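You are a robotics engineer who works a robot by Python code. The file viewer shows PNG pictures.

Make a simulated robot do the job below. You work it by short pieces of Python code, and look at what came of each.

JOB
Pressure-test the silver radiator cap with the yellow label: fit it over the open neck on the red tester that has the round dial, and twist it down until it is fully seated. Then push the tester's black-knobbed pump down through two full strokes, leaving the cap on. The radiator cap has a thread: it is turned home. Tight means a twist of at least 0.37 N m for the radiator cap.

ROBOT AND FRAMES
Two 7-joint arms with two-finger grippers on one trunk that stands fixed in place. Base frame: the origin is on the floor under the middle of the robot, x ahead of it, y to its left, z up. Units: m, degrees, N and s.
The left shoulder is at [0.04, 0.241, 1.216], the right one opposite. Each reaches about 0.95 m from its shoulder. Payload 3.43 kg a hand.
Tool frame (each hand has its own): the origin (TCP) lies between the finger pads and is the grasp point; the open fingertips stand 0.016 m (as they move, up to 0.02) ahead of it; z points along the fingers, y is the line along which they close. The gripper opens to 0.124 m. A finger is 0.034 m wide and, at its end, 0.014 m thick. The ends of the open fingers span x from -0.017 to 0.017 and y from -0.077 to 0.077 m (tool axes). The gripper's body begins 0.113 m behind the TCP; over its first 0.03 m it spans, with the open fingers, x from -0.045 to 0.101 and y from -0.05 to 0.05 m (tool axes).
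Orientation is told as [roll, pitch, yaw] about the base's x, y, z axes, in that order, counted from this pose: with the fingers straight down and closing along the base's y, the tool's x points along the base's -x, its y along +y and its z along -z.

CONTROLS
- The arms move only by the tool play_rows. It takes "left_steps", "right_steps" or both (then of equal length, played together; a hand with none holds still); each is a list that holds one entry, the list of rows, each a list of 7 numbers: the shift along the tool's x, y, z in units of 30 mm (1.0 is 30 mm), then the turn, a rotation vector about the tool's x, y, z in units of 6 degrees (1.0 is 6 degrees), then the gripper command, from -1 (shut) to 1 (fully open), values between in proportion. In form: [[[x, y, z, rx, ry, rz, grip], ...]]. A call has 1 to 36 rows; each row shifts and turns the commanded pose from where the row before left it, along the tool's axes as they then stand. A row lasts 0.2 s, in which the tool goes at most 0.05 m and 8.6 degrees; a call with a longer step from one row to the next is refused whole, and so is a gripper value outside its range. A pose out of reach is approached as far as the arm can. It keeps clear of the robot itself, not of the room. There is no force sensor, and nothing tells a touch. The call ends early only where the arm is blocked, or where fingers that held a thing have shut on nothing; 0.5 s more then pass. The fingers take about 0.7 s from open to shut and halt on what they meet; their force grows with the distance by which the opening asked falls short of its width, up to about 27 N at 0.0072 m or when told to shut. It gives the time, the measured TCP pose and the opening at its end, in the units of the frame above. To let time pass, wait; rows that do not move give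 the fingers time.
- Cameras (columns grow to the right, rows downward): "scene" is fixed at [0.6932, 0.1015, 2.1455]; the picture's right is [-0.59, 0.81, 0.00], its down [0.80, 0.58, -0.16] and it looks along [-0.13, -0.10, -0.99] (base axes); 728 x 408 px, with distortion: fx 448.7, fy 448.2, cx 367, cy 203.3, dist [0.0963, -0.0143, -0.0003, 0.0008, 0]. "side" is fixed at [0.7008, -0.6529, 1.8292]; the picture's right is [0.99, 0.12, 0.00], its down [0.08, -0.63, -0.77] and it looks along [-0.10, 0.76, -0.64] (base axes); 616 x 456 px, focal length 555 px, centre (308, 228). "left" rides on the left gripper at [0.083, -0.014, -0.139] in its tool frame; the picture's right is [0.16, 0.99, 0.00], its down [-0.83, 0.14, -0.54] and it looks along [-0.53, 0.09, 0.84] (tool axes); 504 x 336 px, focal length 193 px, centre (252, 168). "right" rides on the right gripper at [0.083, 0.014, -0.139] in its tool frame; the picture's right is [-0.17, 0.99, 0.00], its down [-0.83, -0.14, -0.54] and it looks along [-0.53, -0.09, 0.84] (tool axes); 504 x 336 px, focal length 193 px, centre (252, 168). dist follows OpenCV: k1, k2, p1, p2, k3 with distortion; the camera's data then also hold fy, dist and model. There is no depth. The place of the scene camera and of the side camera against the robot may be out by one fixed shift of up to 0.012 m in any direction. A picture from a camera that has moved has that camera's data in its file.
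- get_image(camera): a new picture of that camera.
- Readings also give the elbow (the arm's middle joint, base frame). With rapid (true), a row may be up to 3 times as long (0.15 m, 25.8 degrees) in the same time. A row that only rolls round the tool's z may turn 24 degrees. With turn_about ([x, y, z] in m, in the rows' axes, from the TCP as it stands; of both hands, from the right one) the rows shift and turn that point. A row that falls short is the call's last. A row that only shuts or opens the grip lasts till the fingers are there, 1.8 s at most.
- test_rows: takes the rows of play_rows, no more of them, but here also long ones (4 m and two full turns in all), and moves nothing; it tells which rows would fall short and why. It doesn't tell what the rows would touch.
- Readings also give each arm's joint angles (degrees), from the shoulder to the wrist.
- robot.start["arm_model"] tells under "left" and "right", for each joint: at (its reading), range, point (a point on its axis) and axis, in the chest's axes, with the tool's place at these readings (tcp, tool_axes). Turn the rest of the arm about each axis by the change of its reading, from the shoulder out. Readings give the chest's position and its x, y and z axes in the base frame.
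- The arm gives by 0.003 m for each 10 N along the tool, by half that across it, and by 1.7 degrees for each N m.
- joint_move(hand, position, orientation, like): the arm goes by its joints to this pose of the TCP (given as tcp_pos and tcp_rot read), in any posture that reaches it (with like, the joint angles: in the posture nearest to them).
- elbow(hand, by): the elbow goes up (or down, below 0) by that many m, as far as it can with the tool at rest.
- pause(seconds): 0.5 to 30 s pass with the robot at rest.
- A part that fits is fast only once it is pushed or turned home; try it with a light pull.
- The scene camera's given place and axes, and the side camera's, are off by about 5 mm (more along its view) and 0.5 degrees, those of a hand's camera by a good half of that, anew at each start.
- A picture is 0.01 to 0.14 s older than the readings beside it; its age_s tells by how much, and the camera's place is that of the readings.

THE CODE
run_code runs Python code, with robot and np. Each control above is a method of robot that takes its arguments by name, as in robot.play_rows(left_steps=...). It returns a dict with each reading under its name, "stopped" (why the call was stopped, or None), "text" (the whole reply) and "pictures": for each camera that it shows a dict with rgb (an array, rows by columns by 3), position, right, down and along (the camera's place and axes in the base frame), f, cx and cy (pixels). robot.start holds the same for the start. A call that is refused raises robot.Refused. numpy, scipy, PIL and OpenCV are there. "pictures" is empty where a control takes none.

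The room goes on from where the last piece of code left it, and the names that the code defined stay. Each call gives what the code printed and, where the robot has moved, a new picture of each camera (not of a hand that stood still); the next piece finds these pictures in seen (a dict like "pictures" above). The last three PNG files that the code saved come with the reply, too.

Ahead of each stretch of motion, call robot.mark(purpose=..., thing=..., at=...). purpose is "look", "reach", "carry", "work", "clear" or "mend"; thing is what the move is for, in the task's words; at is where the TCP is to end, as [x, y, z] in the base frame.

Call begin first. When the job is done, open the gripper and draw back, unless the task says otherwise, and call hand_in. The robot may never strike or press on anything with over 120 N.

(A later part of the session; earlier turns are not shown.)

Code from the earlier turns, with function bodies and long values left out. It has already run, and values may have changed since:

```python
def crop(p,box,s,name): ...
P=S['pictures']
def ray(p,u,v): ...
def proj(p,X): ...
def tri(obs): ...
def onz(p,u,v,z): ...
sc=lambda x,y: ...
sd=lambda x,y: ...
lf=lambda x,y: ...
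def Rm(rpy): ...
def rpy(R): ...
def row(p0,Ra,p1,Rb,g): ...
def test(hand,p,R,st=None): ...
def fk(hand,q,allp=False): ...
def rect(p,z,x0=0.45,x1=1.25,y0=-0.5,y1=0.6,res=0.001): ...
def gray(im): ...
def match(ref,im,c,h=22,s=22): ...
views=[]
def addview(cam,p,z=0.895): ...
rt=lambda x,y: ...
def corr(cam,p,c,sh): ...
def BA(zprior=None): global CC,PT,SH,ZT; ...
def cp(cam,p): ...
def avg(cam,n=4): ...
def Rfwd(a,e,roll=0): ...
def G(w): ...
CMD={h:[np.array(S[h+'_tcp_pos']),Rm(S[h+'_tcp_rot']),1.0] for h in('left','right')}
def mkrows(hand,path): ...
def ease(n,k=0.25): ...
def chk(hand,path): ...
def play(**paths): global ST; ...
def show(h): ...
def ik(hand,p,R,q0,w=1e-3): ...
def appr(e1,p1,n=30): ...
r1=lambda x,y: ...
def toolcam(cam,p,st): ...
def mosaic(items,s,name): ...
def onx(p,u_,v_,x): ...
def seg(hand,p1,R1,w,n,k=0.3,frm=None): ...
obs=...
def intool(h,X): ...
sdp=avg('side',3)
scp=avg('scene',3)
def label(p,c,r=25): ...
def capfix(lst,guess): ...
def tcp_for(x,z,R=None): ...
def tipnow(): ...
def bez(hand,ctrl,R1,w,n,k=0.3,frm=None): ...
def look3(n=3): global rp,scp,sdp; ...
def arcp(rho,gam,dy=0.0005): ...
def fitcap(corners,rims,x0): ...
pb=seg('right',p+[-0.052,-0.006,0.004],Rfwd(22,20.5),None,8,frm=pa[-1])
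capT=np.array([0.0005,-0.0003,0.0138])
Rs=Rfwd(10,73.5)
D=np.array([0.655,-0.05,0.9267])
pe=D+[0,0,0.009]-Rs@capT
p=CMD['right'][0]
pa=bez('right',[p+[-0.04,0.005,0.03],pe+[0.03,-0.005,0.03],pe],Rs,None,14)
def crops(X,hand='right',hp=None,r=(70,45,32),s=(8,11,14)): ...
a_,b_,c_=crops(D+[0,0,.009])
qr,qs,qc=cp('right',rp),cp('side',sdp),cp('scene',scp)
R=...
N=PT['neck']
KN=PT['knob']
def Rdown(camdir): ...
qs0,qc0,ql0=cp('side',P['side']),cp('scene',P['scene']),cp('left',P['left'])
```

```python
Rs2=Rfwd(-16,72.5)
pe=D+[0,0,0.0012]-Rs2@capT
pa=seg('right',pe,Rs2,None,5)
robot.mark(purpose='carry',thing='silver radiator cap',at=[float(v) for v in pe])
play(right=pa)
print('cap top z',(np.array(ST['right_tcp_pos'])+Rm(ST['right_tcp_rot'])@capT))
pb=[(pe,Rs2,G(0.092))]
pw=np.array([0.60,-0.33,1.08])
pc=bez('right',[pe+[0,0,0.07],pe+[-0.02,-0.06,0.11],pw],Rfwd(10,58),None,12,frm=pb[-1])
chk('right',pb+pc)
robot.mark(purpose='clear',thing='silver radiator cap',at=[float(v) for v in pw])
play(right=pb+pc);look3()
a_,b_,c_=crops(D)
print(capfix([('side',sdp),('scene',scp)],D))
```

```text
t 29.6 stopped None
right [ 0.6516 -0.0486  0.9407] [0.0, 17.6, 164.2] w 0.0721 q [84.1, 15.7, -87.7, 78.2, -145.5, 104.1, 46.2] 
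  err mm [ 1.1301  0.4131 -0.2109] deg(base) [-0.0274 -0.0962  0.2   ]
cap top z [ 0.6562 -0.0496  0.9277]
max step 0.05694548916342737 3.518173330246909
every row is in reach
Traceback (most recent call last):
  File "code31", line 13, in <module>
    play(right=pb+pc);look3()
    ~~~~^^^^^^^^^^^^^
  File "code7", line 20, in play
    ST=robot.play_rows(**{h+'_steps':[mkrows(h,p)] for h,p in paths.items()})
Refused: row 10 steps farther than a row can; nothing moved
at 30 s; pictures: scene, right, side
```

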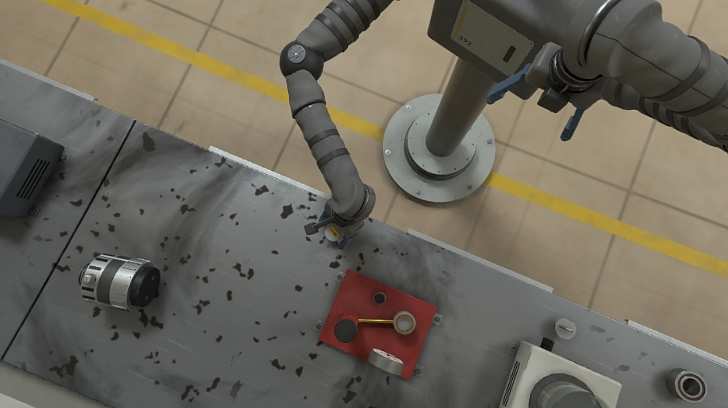

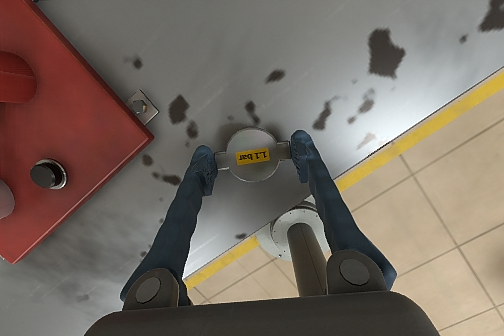

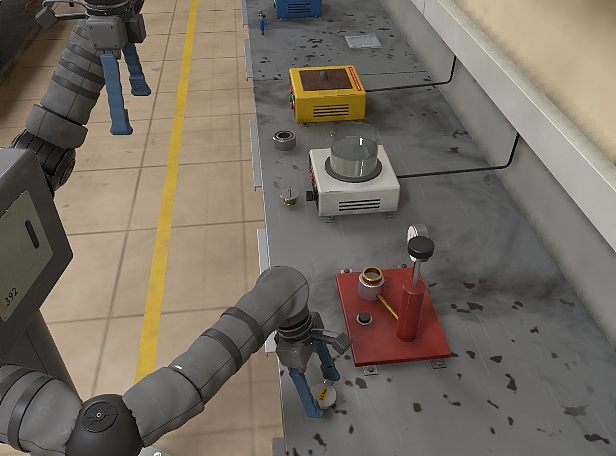

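```python
pc=bez('right',[pe+[0,0,0.08],pe+[-0.02,-0.12,0.12],pw],Rfwd(10,58),None,14,frm=pb[-1])
play(right=pb+pc);look3()
a_,b_,c_=crops(D)
D1,e=capfix([('side',sdp),('scene',scp)],D);print(D1,e)
q0=np.array(ST['left_joint angles'])
for h,seed in ((0.12,[85,-8,-55,38,93,-124,150]),(0.12,[90,-5,-85,38,120,-124,150])):
    q1,e=ik('left',D1+[0,0,h],Rdown(250),np.array(seed,float));print(q1.round(0),e)
    for s in np.linspace(0,1,11):
        a,B,ps=fk('left',q0+(q1-q0)*s,True);print('  ',a,B[:,2],'cam',a+B@[0.083,-0.014,-0.139])
```

```text
t 33.7 stopped None
right [ 0.6002 -0.3339  1.078 ] [-0.3, 31.8, -170.2] w 0.0916 q [90.3, 65.8, -78.9, 109.9, -129.9, 88.5, 9.6] 
  err mm [ 0.2 -3.9 -2. ] deg(base) [ 0.2165  0.2408 -0.0415]
a right 32 72 8
b side 278 358 11
c scene 302 207 14
side label dir 75.0
scene label dir 76.5
[ 0.6574 -0.0493  0.9254] [0.0, 0.0]
[  86.  -12.  -53.   34.  107. -136.  161.] 0.0014717606365495211
   [0.3034 0.1543 1.3978] [ 0.0004 -0.0006 -1.    ] cam [0.2228 0.1299 1.5367]
   [0.3413 0.0542 1.4111] [-0.0011 -0.3149 -0.9491] cam [0.2673 0.0601 1.5557]
   [ 0.36   -0.0587  1.4607] [-0.0881 -0.6841 -0.724 ] cam [ 0.3174 -0.0065  1.6085]
   [ 0.3875 -0.1435  1.5519] [-0.1451 -0.9428 -0.3001] cam [ 0.3966 -0.0363  1.6736]
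   [ 0.4596 -0.1737  1.6503] [-0.0233 -0.9825  0.1847] cam [ 0.5097 -0.0253  1.6935]
   [ 0.5842 -0.1523  1.695 ] [ 0.3134 -0.8161  0.4856] cam [ 0.6182 -0.0065  1.6319]
   [ 0.7238 -0.1078  1.6403] [ 0.7172 -0.5575  0.4182] cam [ 0.6753 -0.0129  1.5177]
   [ 0.8168 -0.0713  1.4919] [ 0.943  -0.3328  0.0076] cam [ 0.6791 -0.0458  1.4096]
   [ 0.8226 -0.056   1.306 ] [ 0.8343 -0.1932 -0.5163] cam [ 0.6647 -0.0849  1.3307]
   [ 0.7527 -0.0533  1.1479] [ 0.4475 -0.1021 -0.8884] cam [ 0.6542 -0.1145  1.2618]
   [ 0.6574 -0.0493  1.0454] [ 0. -0. -1.] cam [ 0.6422 -0.1321  1.1844]
[  94.   -9.  -80.   34.  126. -122.  155.] 0.0004970155108759594
   [0.3034 0.1543 1.3978] [ 0.0004 -0.0006 -1.    ] cam [0.2228 0.1299 1.5367]
   [0.3377 0.0618 1.4048] [-0.0506 -0.298  -0.9532] cam [0.2722 0.0637 1.5535]
   [ 0.3615 -0.0445  1.4439] [-0.1452 -0.649  -0.7468] cam [ 0.3325 -0.0008  1.5977]
   [ 0.4009 -0.1305  1.5192] [-0.1729 -0.9158 -0.3625] cam [ 0.4231 -0.0339  1.648 ]
   [ 0.4833 -0.1713  1.5995] [-0.0177 -0.9973  0.0718] cam [ 0.5401 -0.029   1.6537]
   [ 0.6086 -0.164   1.6319] [ 0.3242 -0.8827  0.3403] cam [ 0.6424 -0.0119  1.5859]
   [ 0.7395 -0.1277  1.5782] [ 0.705  -0.6494  0.285 ] cam [ 0.6894 -0.014   1.4735]
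   [ 0.8225 -0.0888  1.4437] [ 0.9109 -0.4061 -0.0736] cam [ 0.6847 -0.0424  1.3711]
   [ 0.8244 -0.0644  1.2764] [ 0.8098 -0.2233 -0.5425] cam [ 0.6647 -0.0813  1.3012]
   [ 0.7548 -0.0547  1.134 ] [ 0.4457 -0.1019 -0.8894] cam [ 0.6523 -0.1133  1.2456]
   [ 0.6574 -0.0493  1.0454] [ 0. -0. -1.] cam [ 0.6422 -0.1321  1.1844]
at 34 s; pictures: scene, right, side, a.png, b.png, c.png
```

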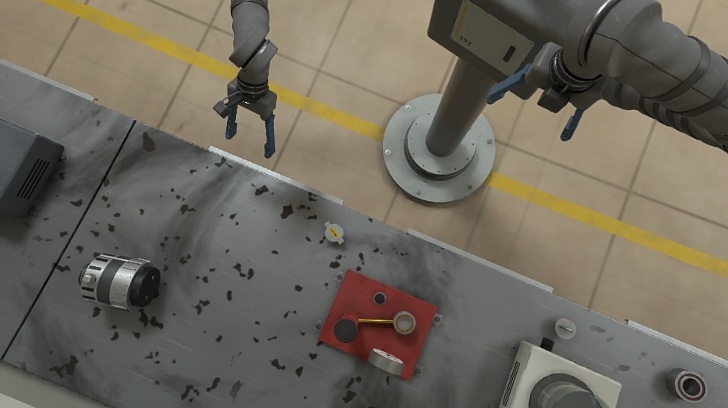

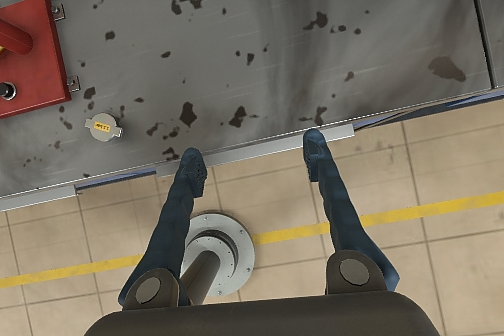

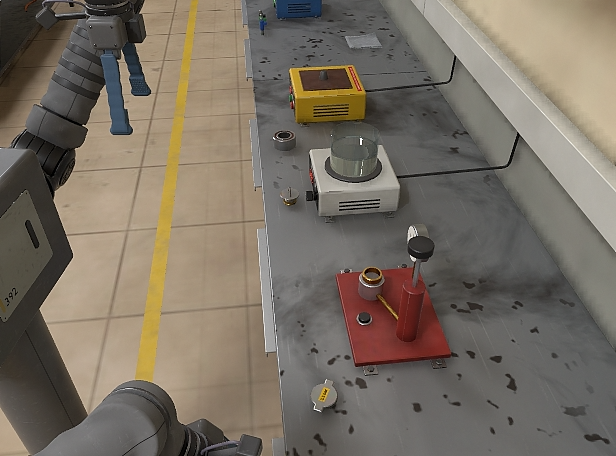

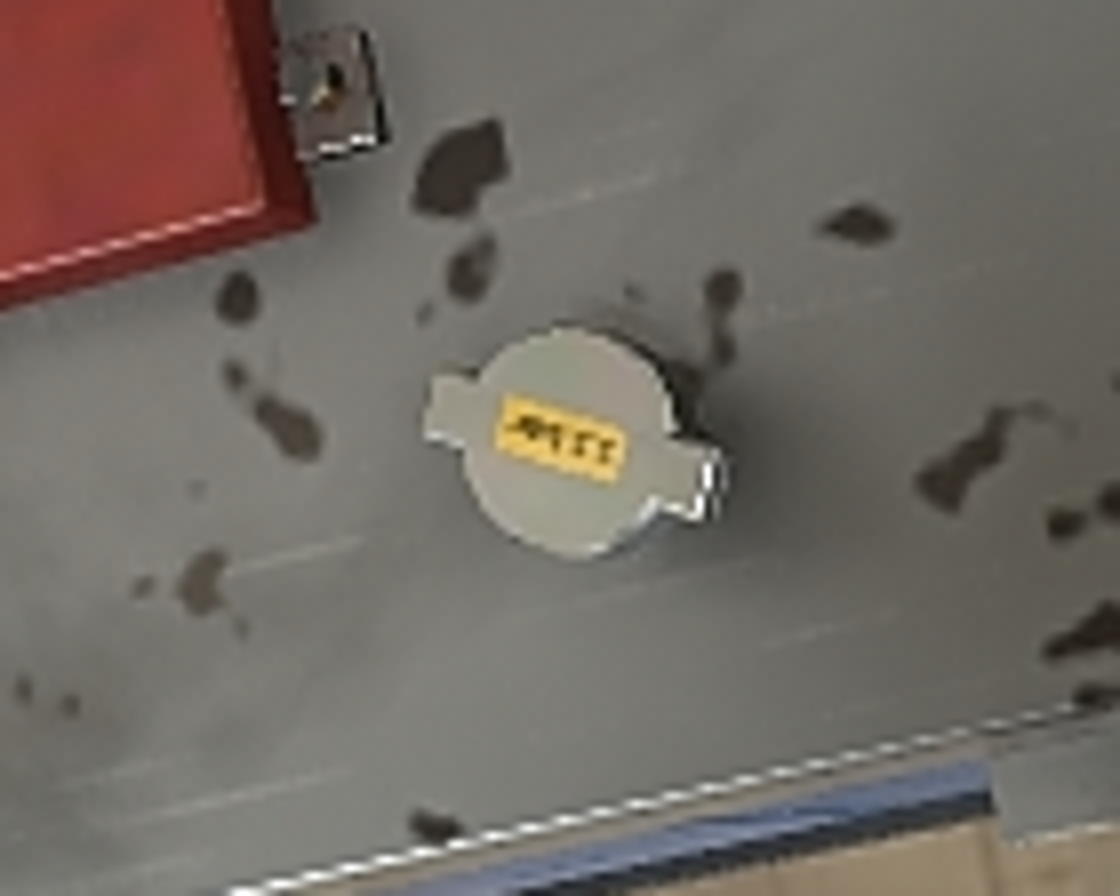

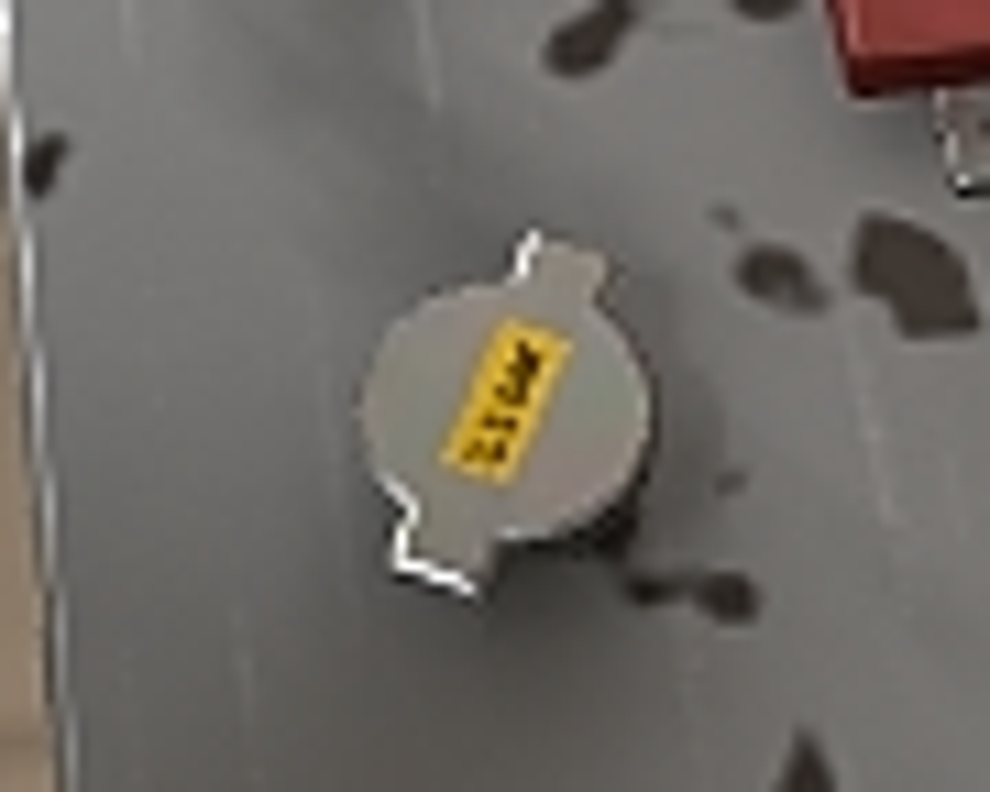

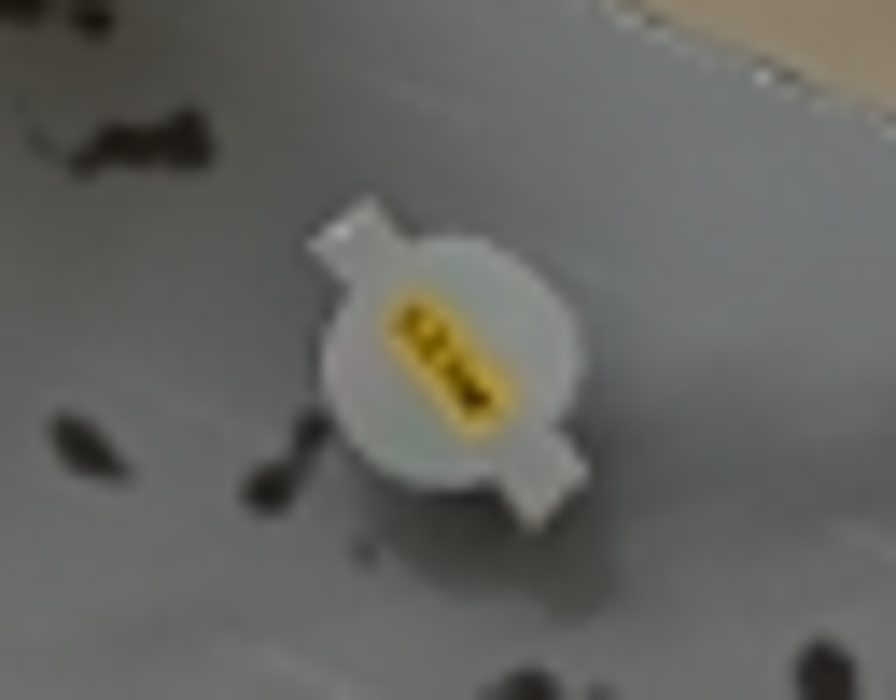

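```python
print(capfix([('right',rp),('side',sdp),('scene',scp)],D))
addview('right',rp,0.899)
pj=np.array([0.652,-0.047,1.06]);Rj=Rdown(248)
robot.mark(purpose='reach',thing='silver radiator cap',at=[0.6574,-0.0493,0.93])
try:
    ST=robot.joint_move(hand='left',position=pj.tolist(),orientation=[float(v) for v in rpy(Rj)],like=[92,-10,-70,36,118,-126,157])
    CMD['left']=[pj,Rj,1.0];print(ST['time_s'],ST['stopped']);show('left')
    lp=avg('left',3);sdp=avg('side',2);scp=avg('scene',2);a_,b_,c_=crops(D1,'left',lp)
except robot.Refused as e: print('refused',e)
```

```text
right label dir 75.5
side label dir 75.0
scene label dir 76.5
(array([ 0.6574, -0.0493,  0.9255]), [0.0001, 0.0001, 0.0])
right 6 13
42.5 None
left [ 0.6511 -0.0475  1.0608] [-0.1, -0.1, 68.0] w 0.1241 q [92.0, -8.1, -71.1, 37.8, 122.5, -129.0, 159.0] 
  err mm [-0.9 -0.5  0.8] deg(base) [ 0.0553 -0.1302 -0.0001]
a left 178 58 8
b side 279 358 11
c scene 302 208 14
at 43 s; pictures: scene, left, side, a.png, b.png, c.png
```

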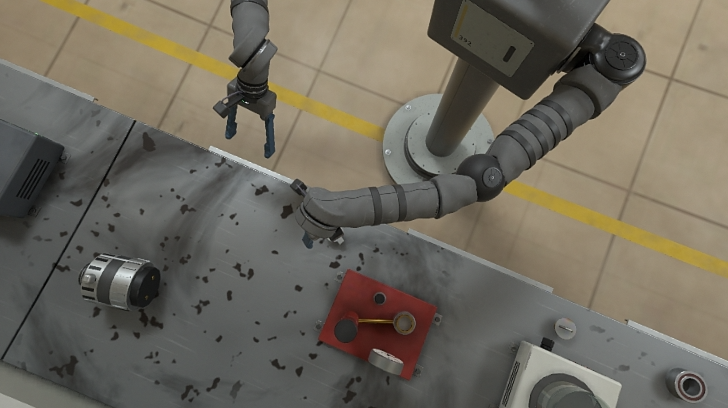

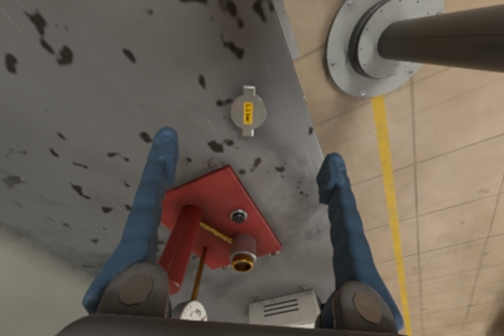

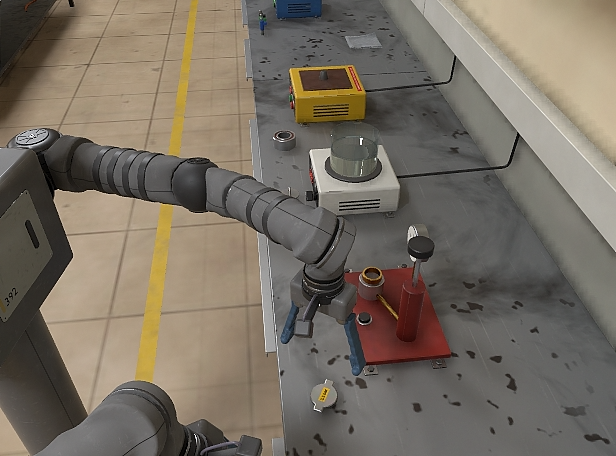

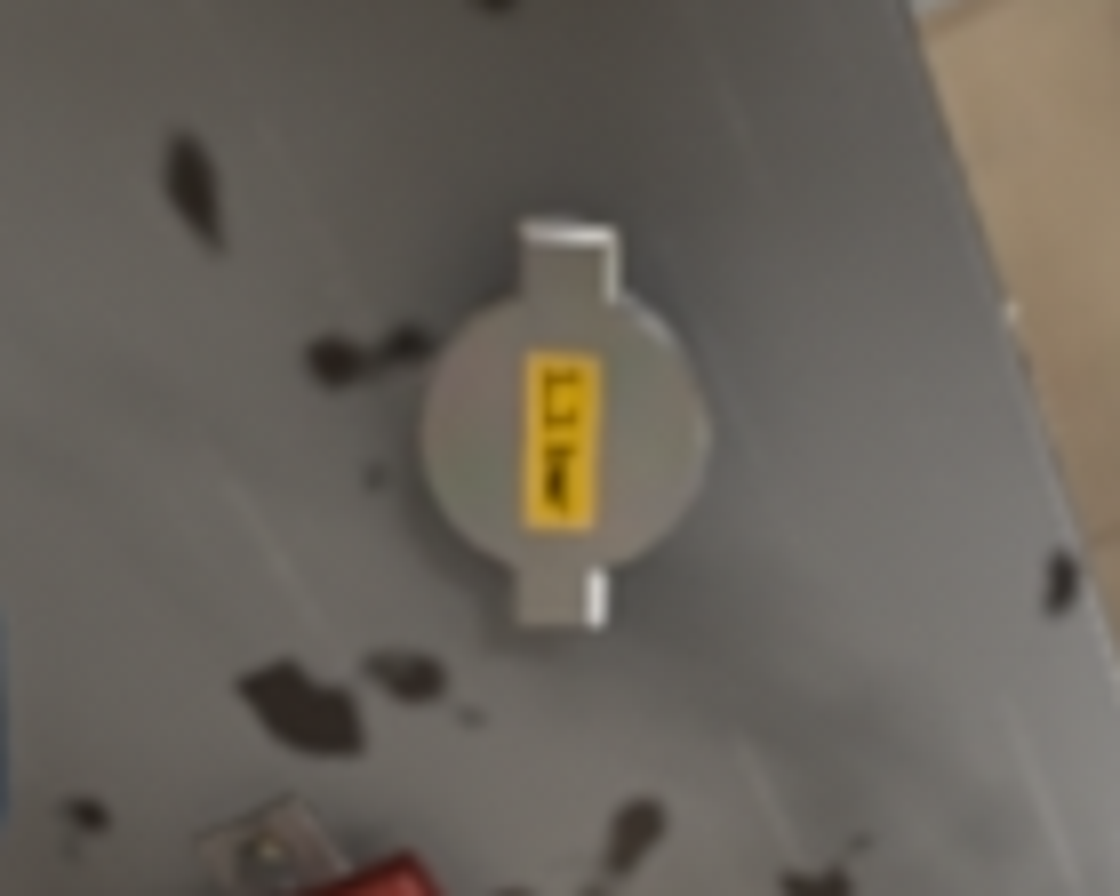

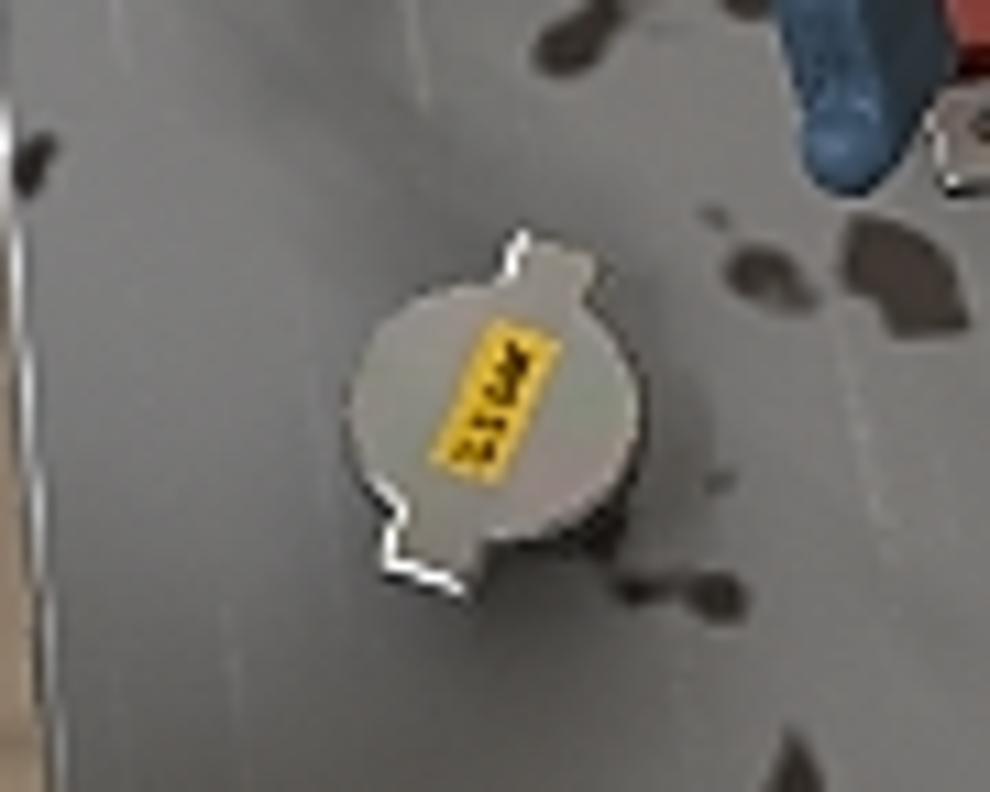

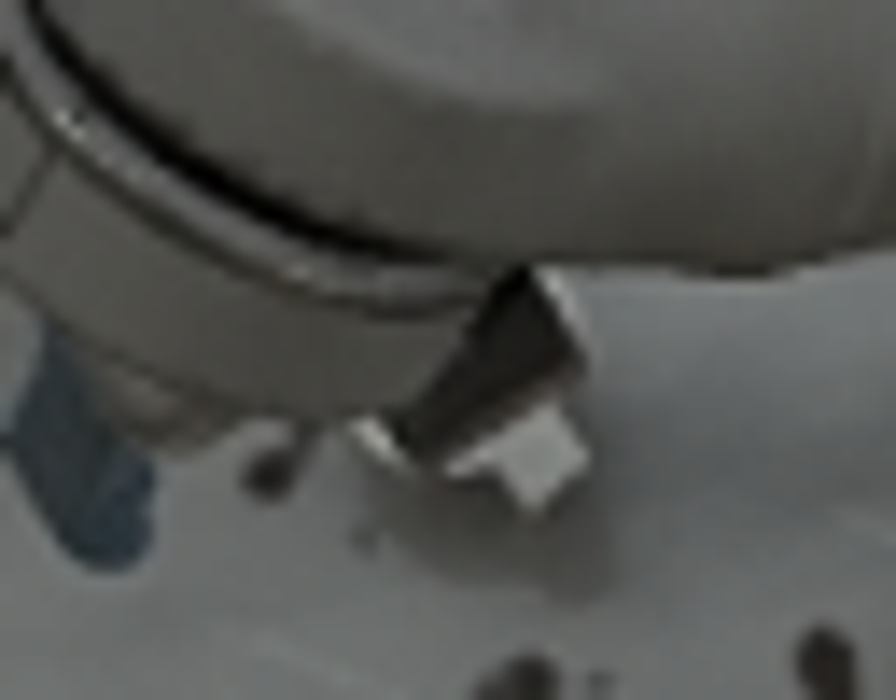

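```python
L1p=lp
v=addview('left',lp,0.899)
for vi,cam,pp in ((v,'left',lp),(6,'right',rp),(1,'side',sdp)):
    obs.append((vi,'cap1',*label(pp,proj(cp(cam,pp),D1)[0])[0]))
obs.append((0,'cap1',302+448/14,207+363/14))
BA();D1=PT['cap1'];N=PT['neck']
c=proj(cp('left',lp),N)[0];print(c)
crop(lp,(213,225,273,285),16,'a.png');crop(sdp,(347,257,397,307),18,'b.png');crop(scp,(387,305,423,341),24,'c.png')
pg=D1+[0,0,0.004]
tp=[(pg,Rdown(250),0),(pg+[0,0,.09],Rdown(250),0),(np.array([0.67,0.15,1.03]),Rdown(250),0),(N+[0,0,.045],Rdown(255),0),(N+[0,0,.012],Rdown(255),0)]+[(N+[0,0,.012],Rdown(a),0) for a in(215,175,135,95,65)]
chk('left',tp)
```

```text
left 7 12
rms 0.37509598621955414 
 [[-0.0012 -0.0003  0.0002 -0.1159 -0.3704 -0.3692]
 [-0.0004  0.0001  0.0003  0.2776  0.1768  0.2399]
 [-0.0006 -0.0013 -0.0036 -0.1691 -0.2372  0.0607]
 [ 0.001  -0.0007  0.0041 -0.0543 -0.1607  0.0542]] [ 0.0002 -0.0036 -0.0004] ZT 0.9003839686302945 0.0005401569045827718
c1 [0.7122 0.0386 0.9123] [0.0005 0.0006 0.0011]
c2 [0.6529 0.2893 0.9124] [0.0006 0.0008 0.0014]
cap [ 0.9575 -0.0896  0.9273] [0.0006 0.0004 0.0009]
cap1 [ 0.6571 -0.05    0.9269] [0.0004 0.0006 0.001 ]
fL [ 0.9337 -0.0603  0.9447] [0.0006 0.0005 0.0009]
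fR [ 0.9481 -0.1282  0.9449] [0.0007 0.0004 0.0009]
knob [0.8139 0.1236 1.1656] [0.0007 0.0006 0.0008]
neck [0.7348 0.2374 0.9741] [0.0006 0.0008 0.0013]
[242.7572 266.2247]
max step 0.20062375491842807 40.00000000000001
every row is in reach
at 43 s; pictures: scene, side, a.png, b.png, c.png
```

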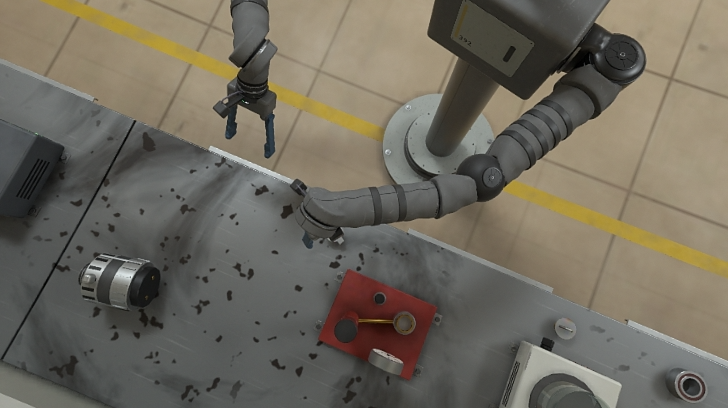

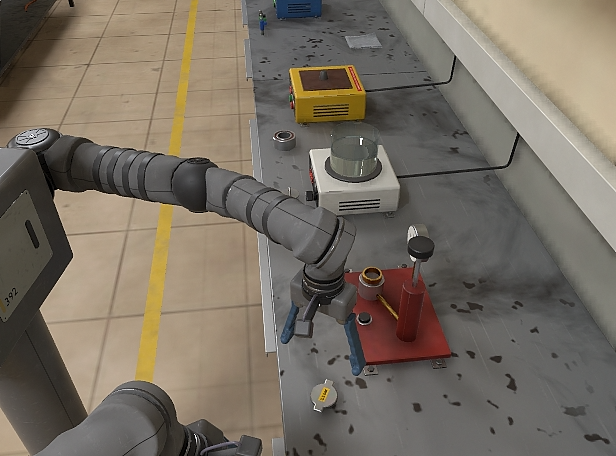

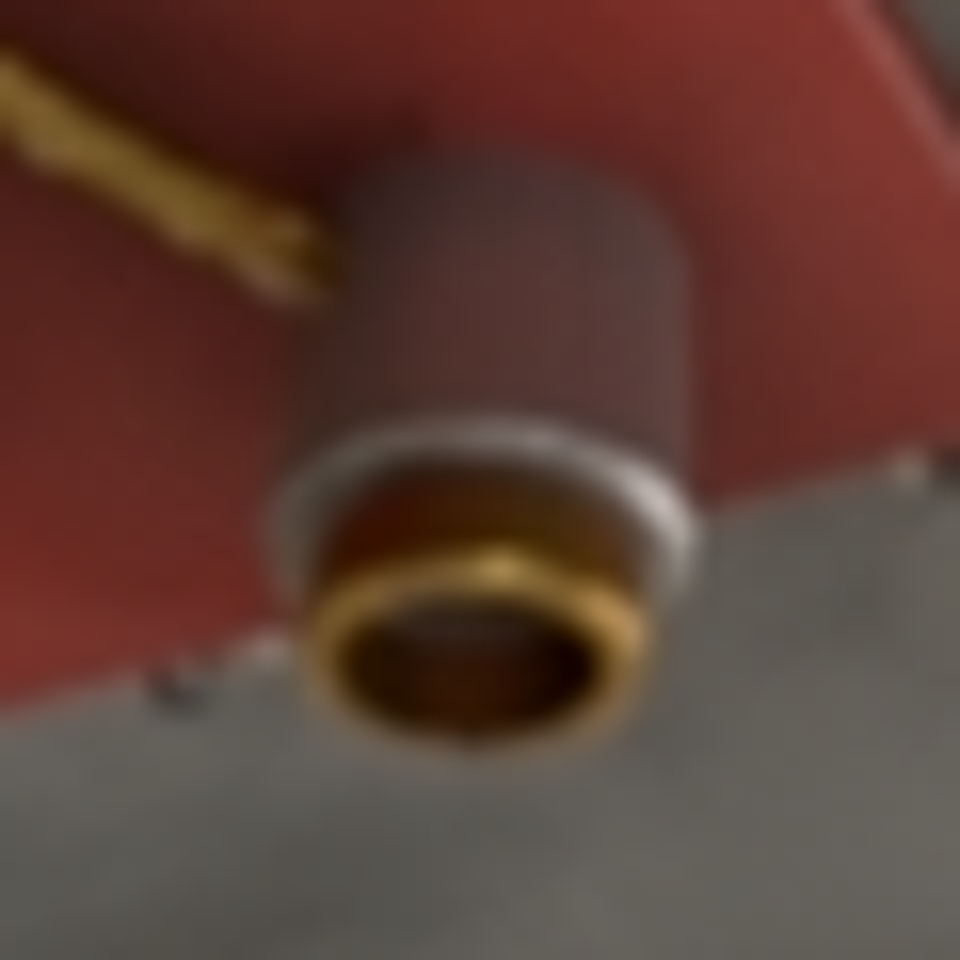

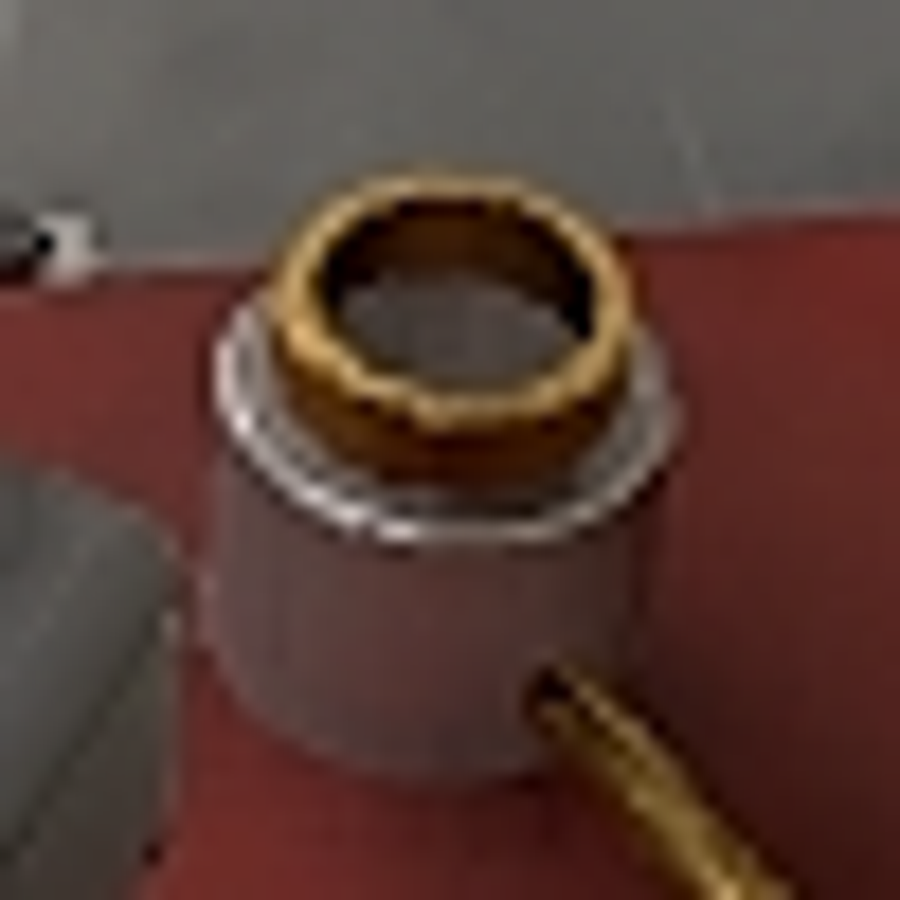

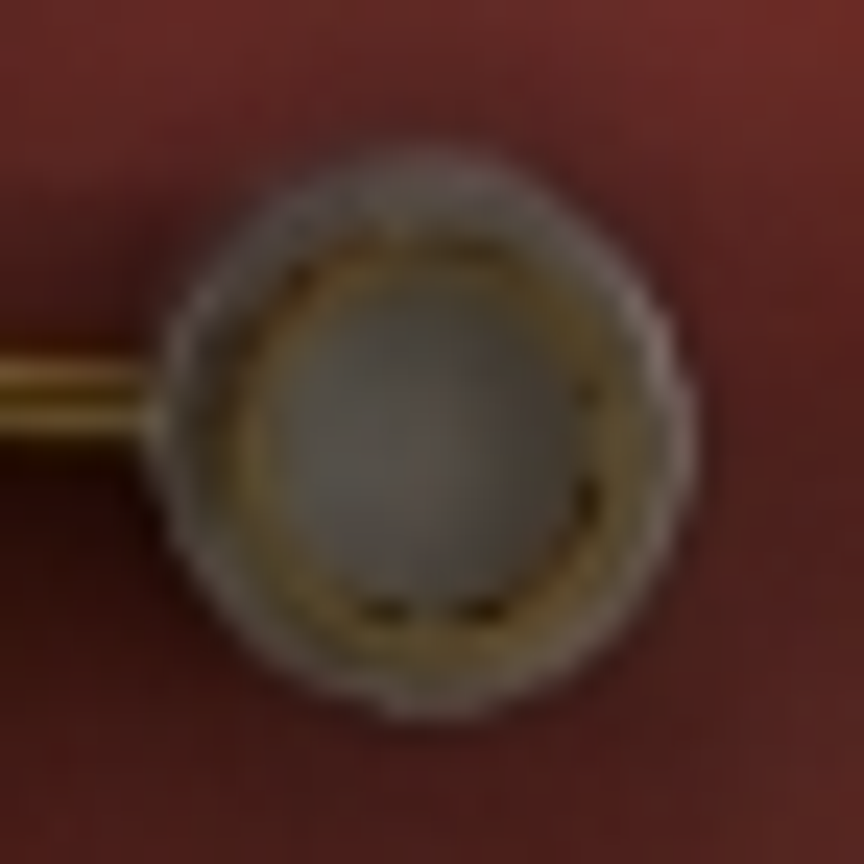

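```python
obs.append((v,'neck',213+472/16,225+662/16))
pg=D1+[0,0,0.003]
robot.mark(purpose='reach',thing='silver radiator cap',at=[float(x) for x in pg])
play(left=seg('left',pg,Rdown(252),0.068,8))
lp=avg('left',3);sdp=avg('side',2);scp=avg('scene',1);rp=avg('right',2)
a_,b_,c_=crops(D1,'left',lp);crop(rp,(40,60,170,180),8,'c.png')
print(intool('left',D1))
q=cp('left',lp);uv=label(lp,proj(q,D1)[0],35)[0];print(uv,intool('left',onz(q,*uv,D1[2])))
```

```text
t 44.9 stopped None
left [ 0.6581 -0.0504  0.9307] [-0.1, 0.3, 72.0] w 0.0673 q [81.0, -8.6, -73.7, 36.3, 108.1, -113.6, 152.4] 
  err mm [ 1.0156 -0.3989  0.7899] deg(base) [-0.3162 -0.0024  0.0003]
a left 183 105 8
b side 279 358 11
c scene 302 208 14
[-0.0001  0.0011  0.0038]
(253.1677295734225, 161.58344702285052) [-0.0005  0.0012  0.0038]
at 45 s; pictures: scene, left, side, a.png, b.png, c.png
```

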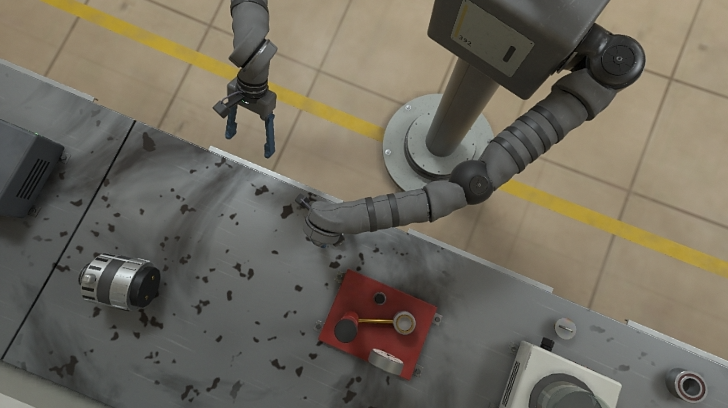

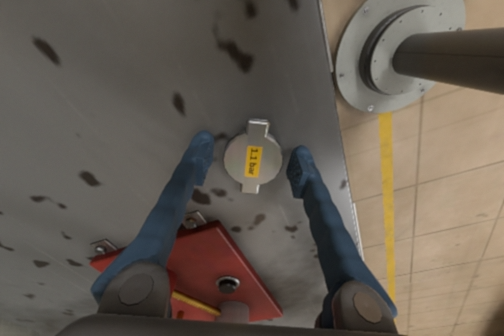

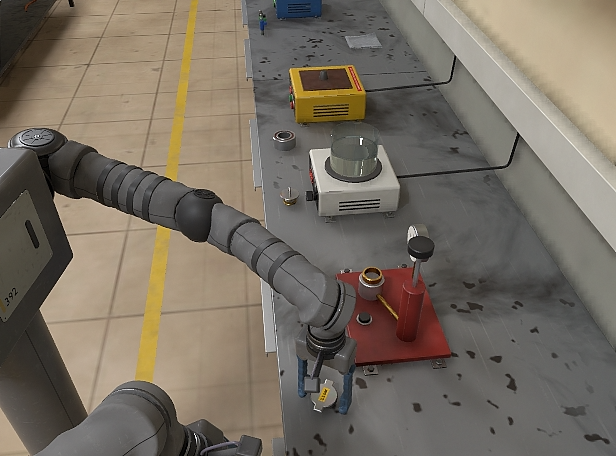

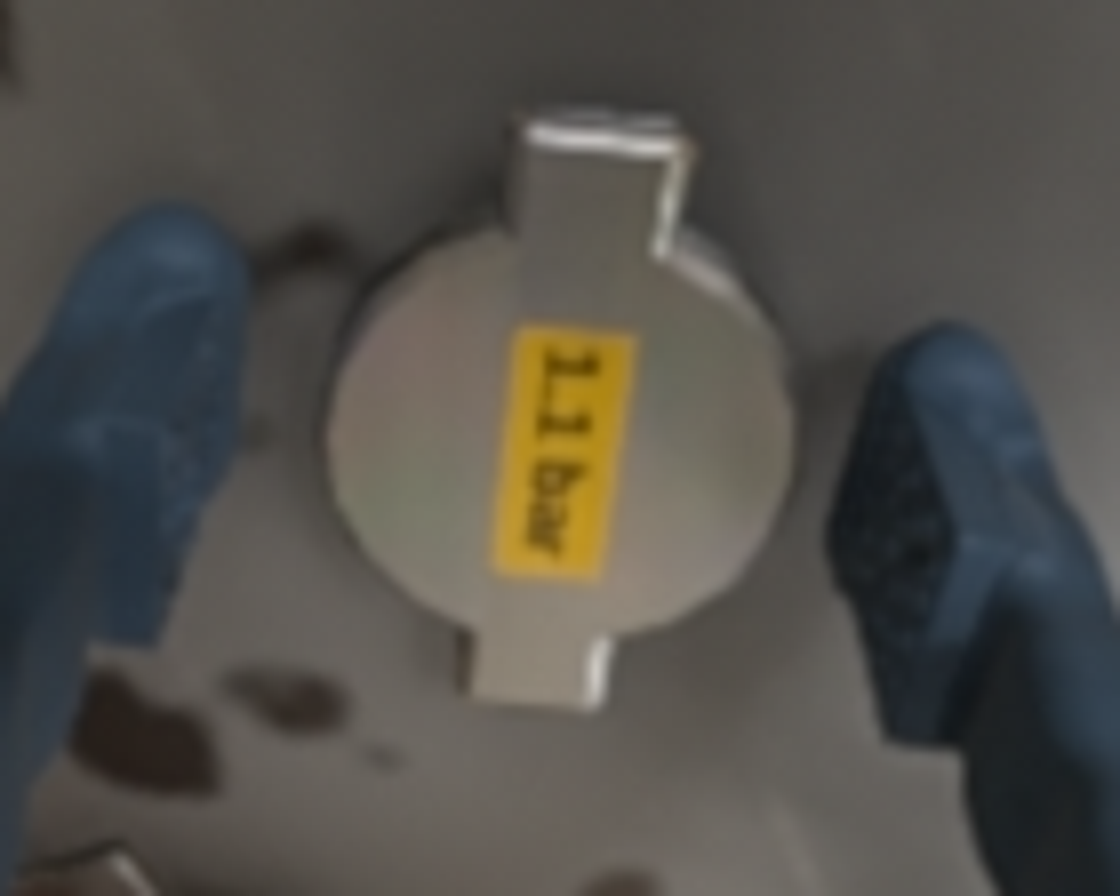

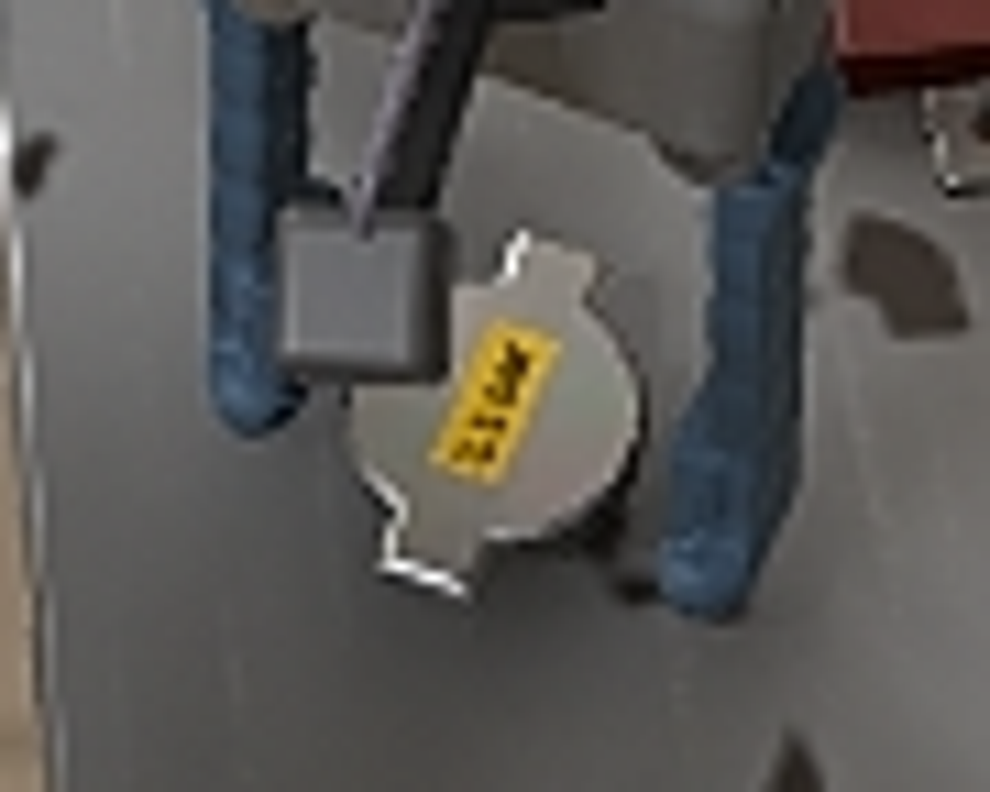

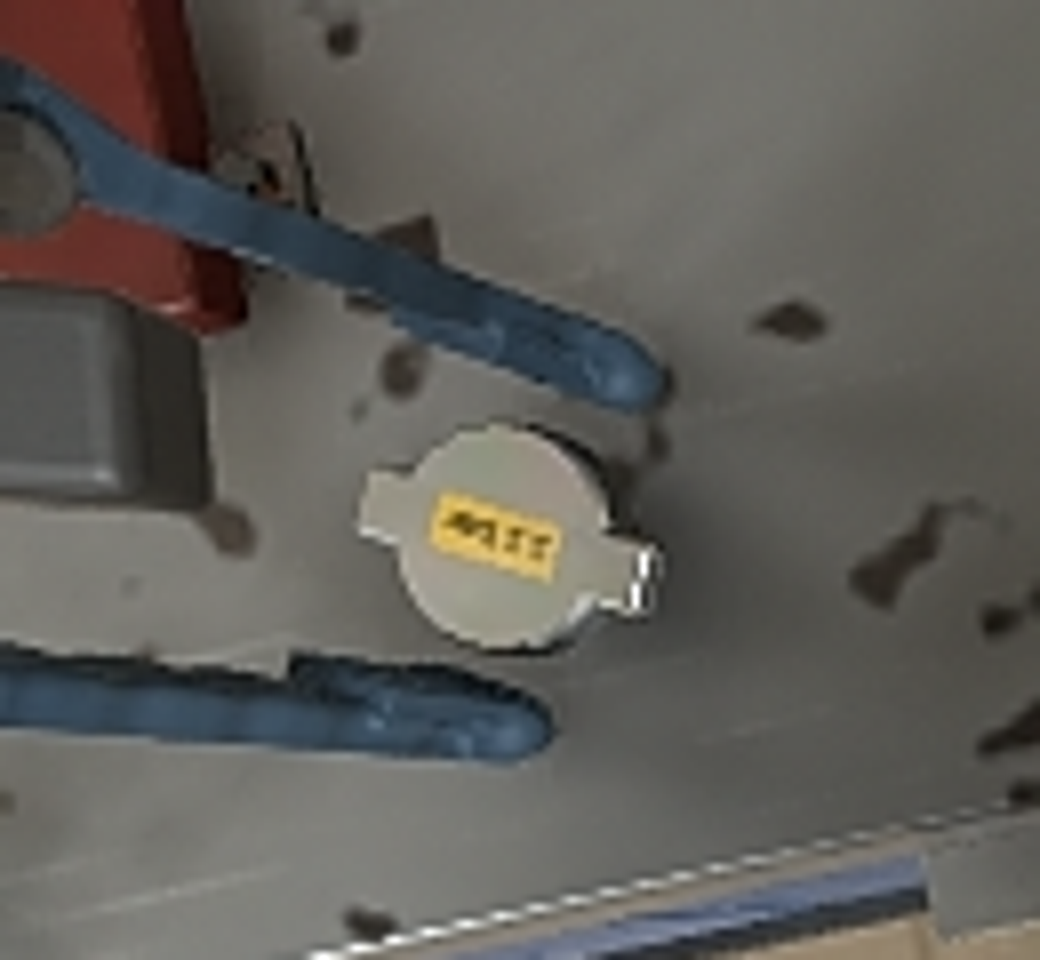

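```python
addview('left',lp,0.9);obs.append((len(views)-1,'cap1',*uv))
p,R,g=CMD['left']
pa=[(p,R,G(0.050)),(p,R,-1.0)]
ph=N+[0,0,0.043]
pb=bez('left',[p+[0,0,0.11],[0.65,0.10,1.04],[0.66,0.24,1.035],ph],Rdown(266),None,18,frm=pa[-1])
print([a.round(3).tolist() for a,_,_ in pb[::2]]);chk('left',pa+pb)
robot.mark(purpose='carry',thing='silver radiator cap',at=[float(x) for x in N+[0,0,.016]])
play(left=pa+pb)
def look4(n=3):
    global lp,sdp,scp,rp
    lp=avg('left',n);sdp=avg('side',n);scp=avg('scene',1)
look4();a_,b_,c_=crops(N+[0,0,.025],'left',lp,r=(75,35,32),s=(8,15,14))
```

```text
left 8 9
[[0.657, -0.05, 0.933], [0.657, -0.046, 0.956], [0.656, -0.024, 0.991], [0.656, 0.03, 1.018], [0.66, 0.097, 1.03], [0.671, 0.163, 1.032], [0.692, 0.214, 1.028], [0.717, 0.234, 1.021], [0.733, 0.237, 1.018]]
max step 0.03454165619926823 1.1085043988269827
every row is in reach
t 49.8 stopped None
left [0.7343 0.237  1.0181] [-0.1, 0.0, 85.9] w 0.052 q [90.1, 11.0, -71.6, 25.0, 114.6, -120.8, 140.2] 
  err mm [-0.4511 -0.3785  1.0278] deg(base) [-0.0071 -0.0998 -0.1   ]
a left 177 94 8
b side 338 237 15
c scene 374 300 14
at 50 s; pictures: scene, left, side, a.png, b.png, c.png
```

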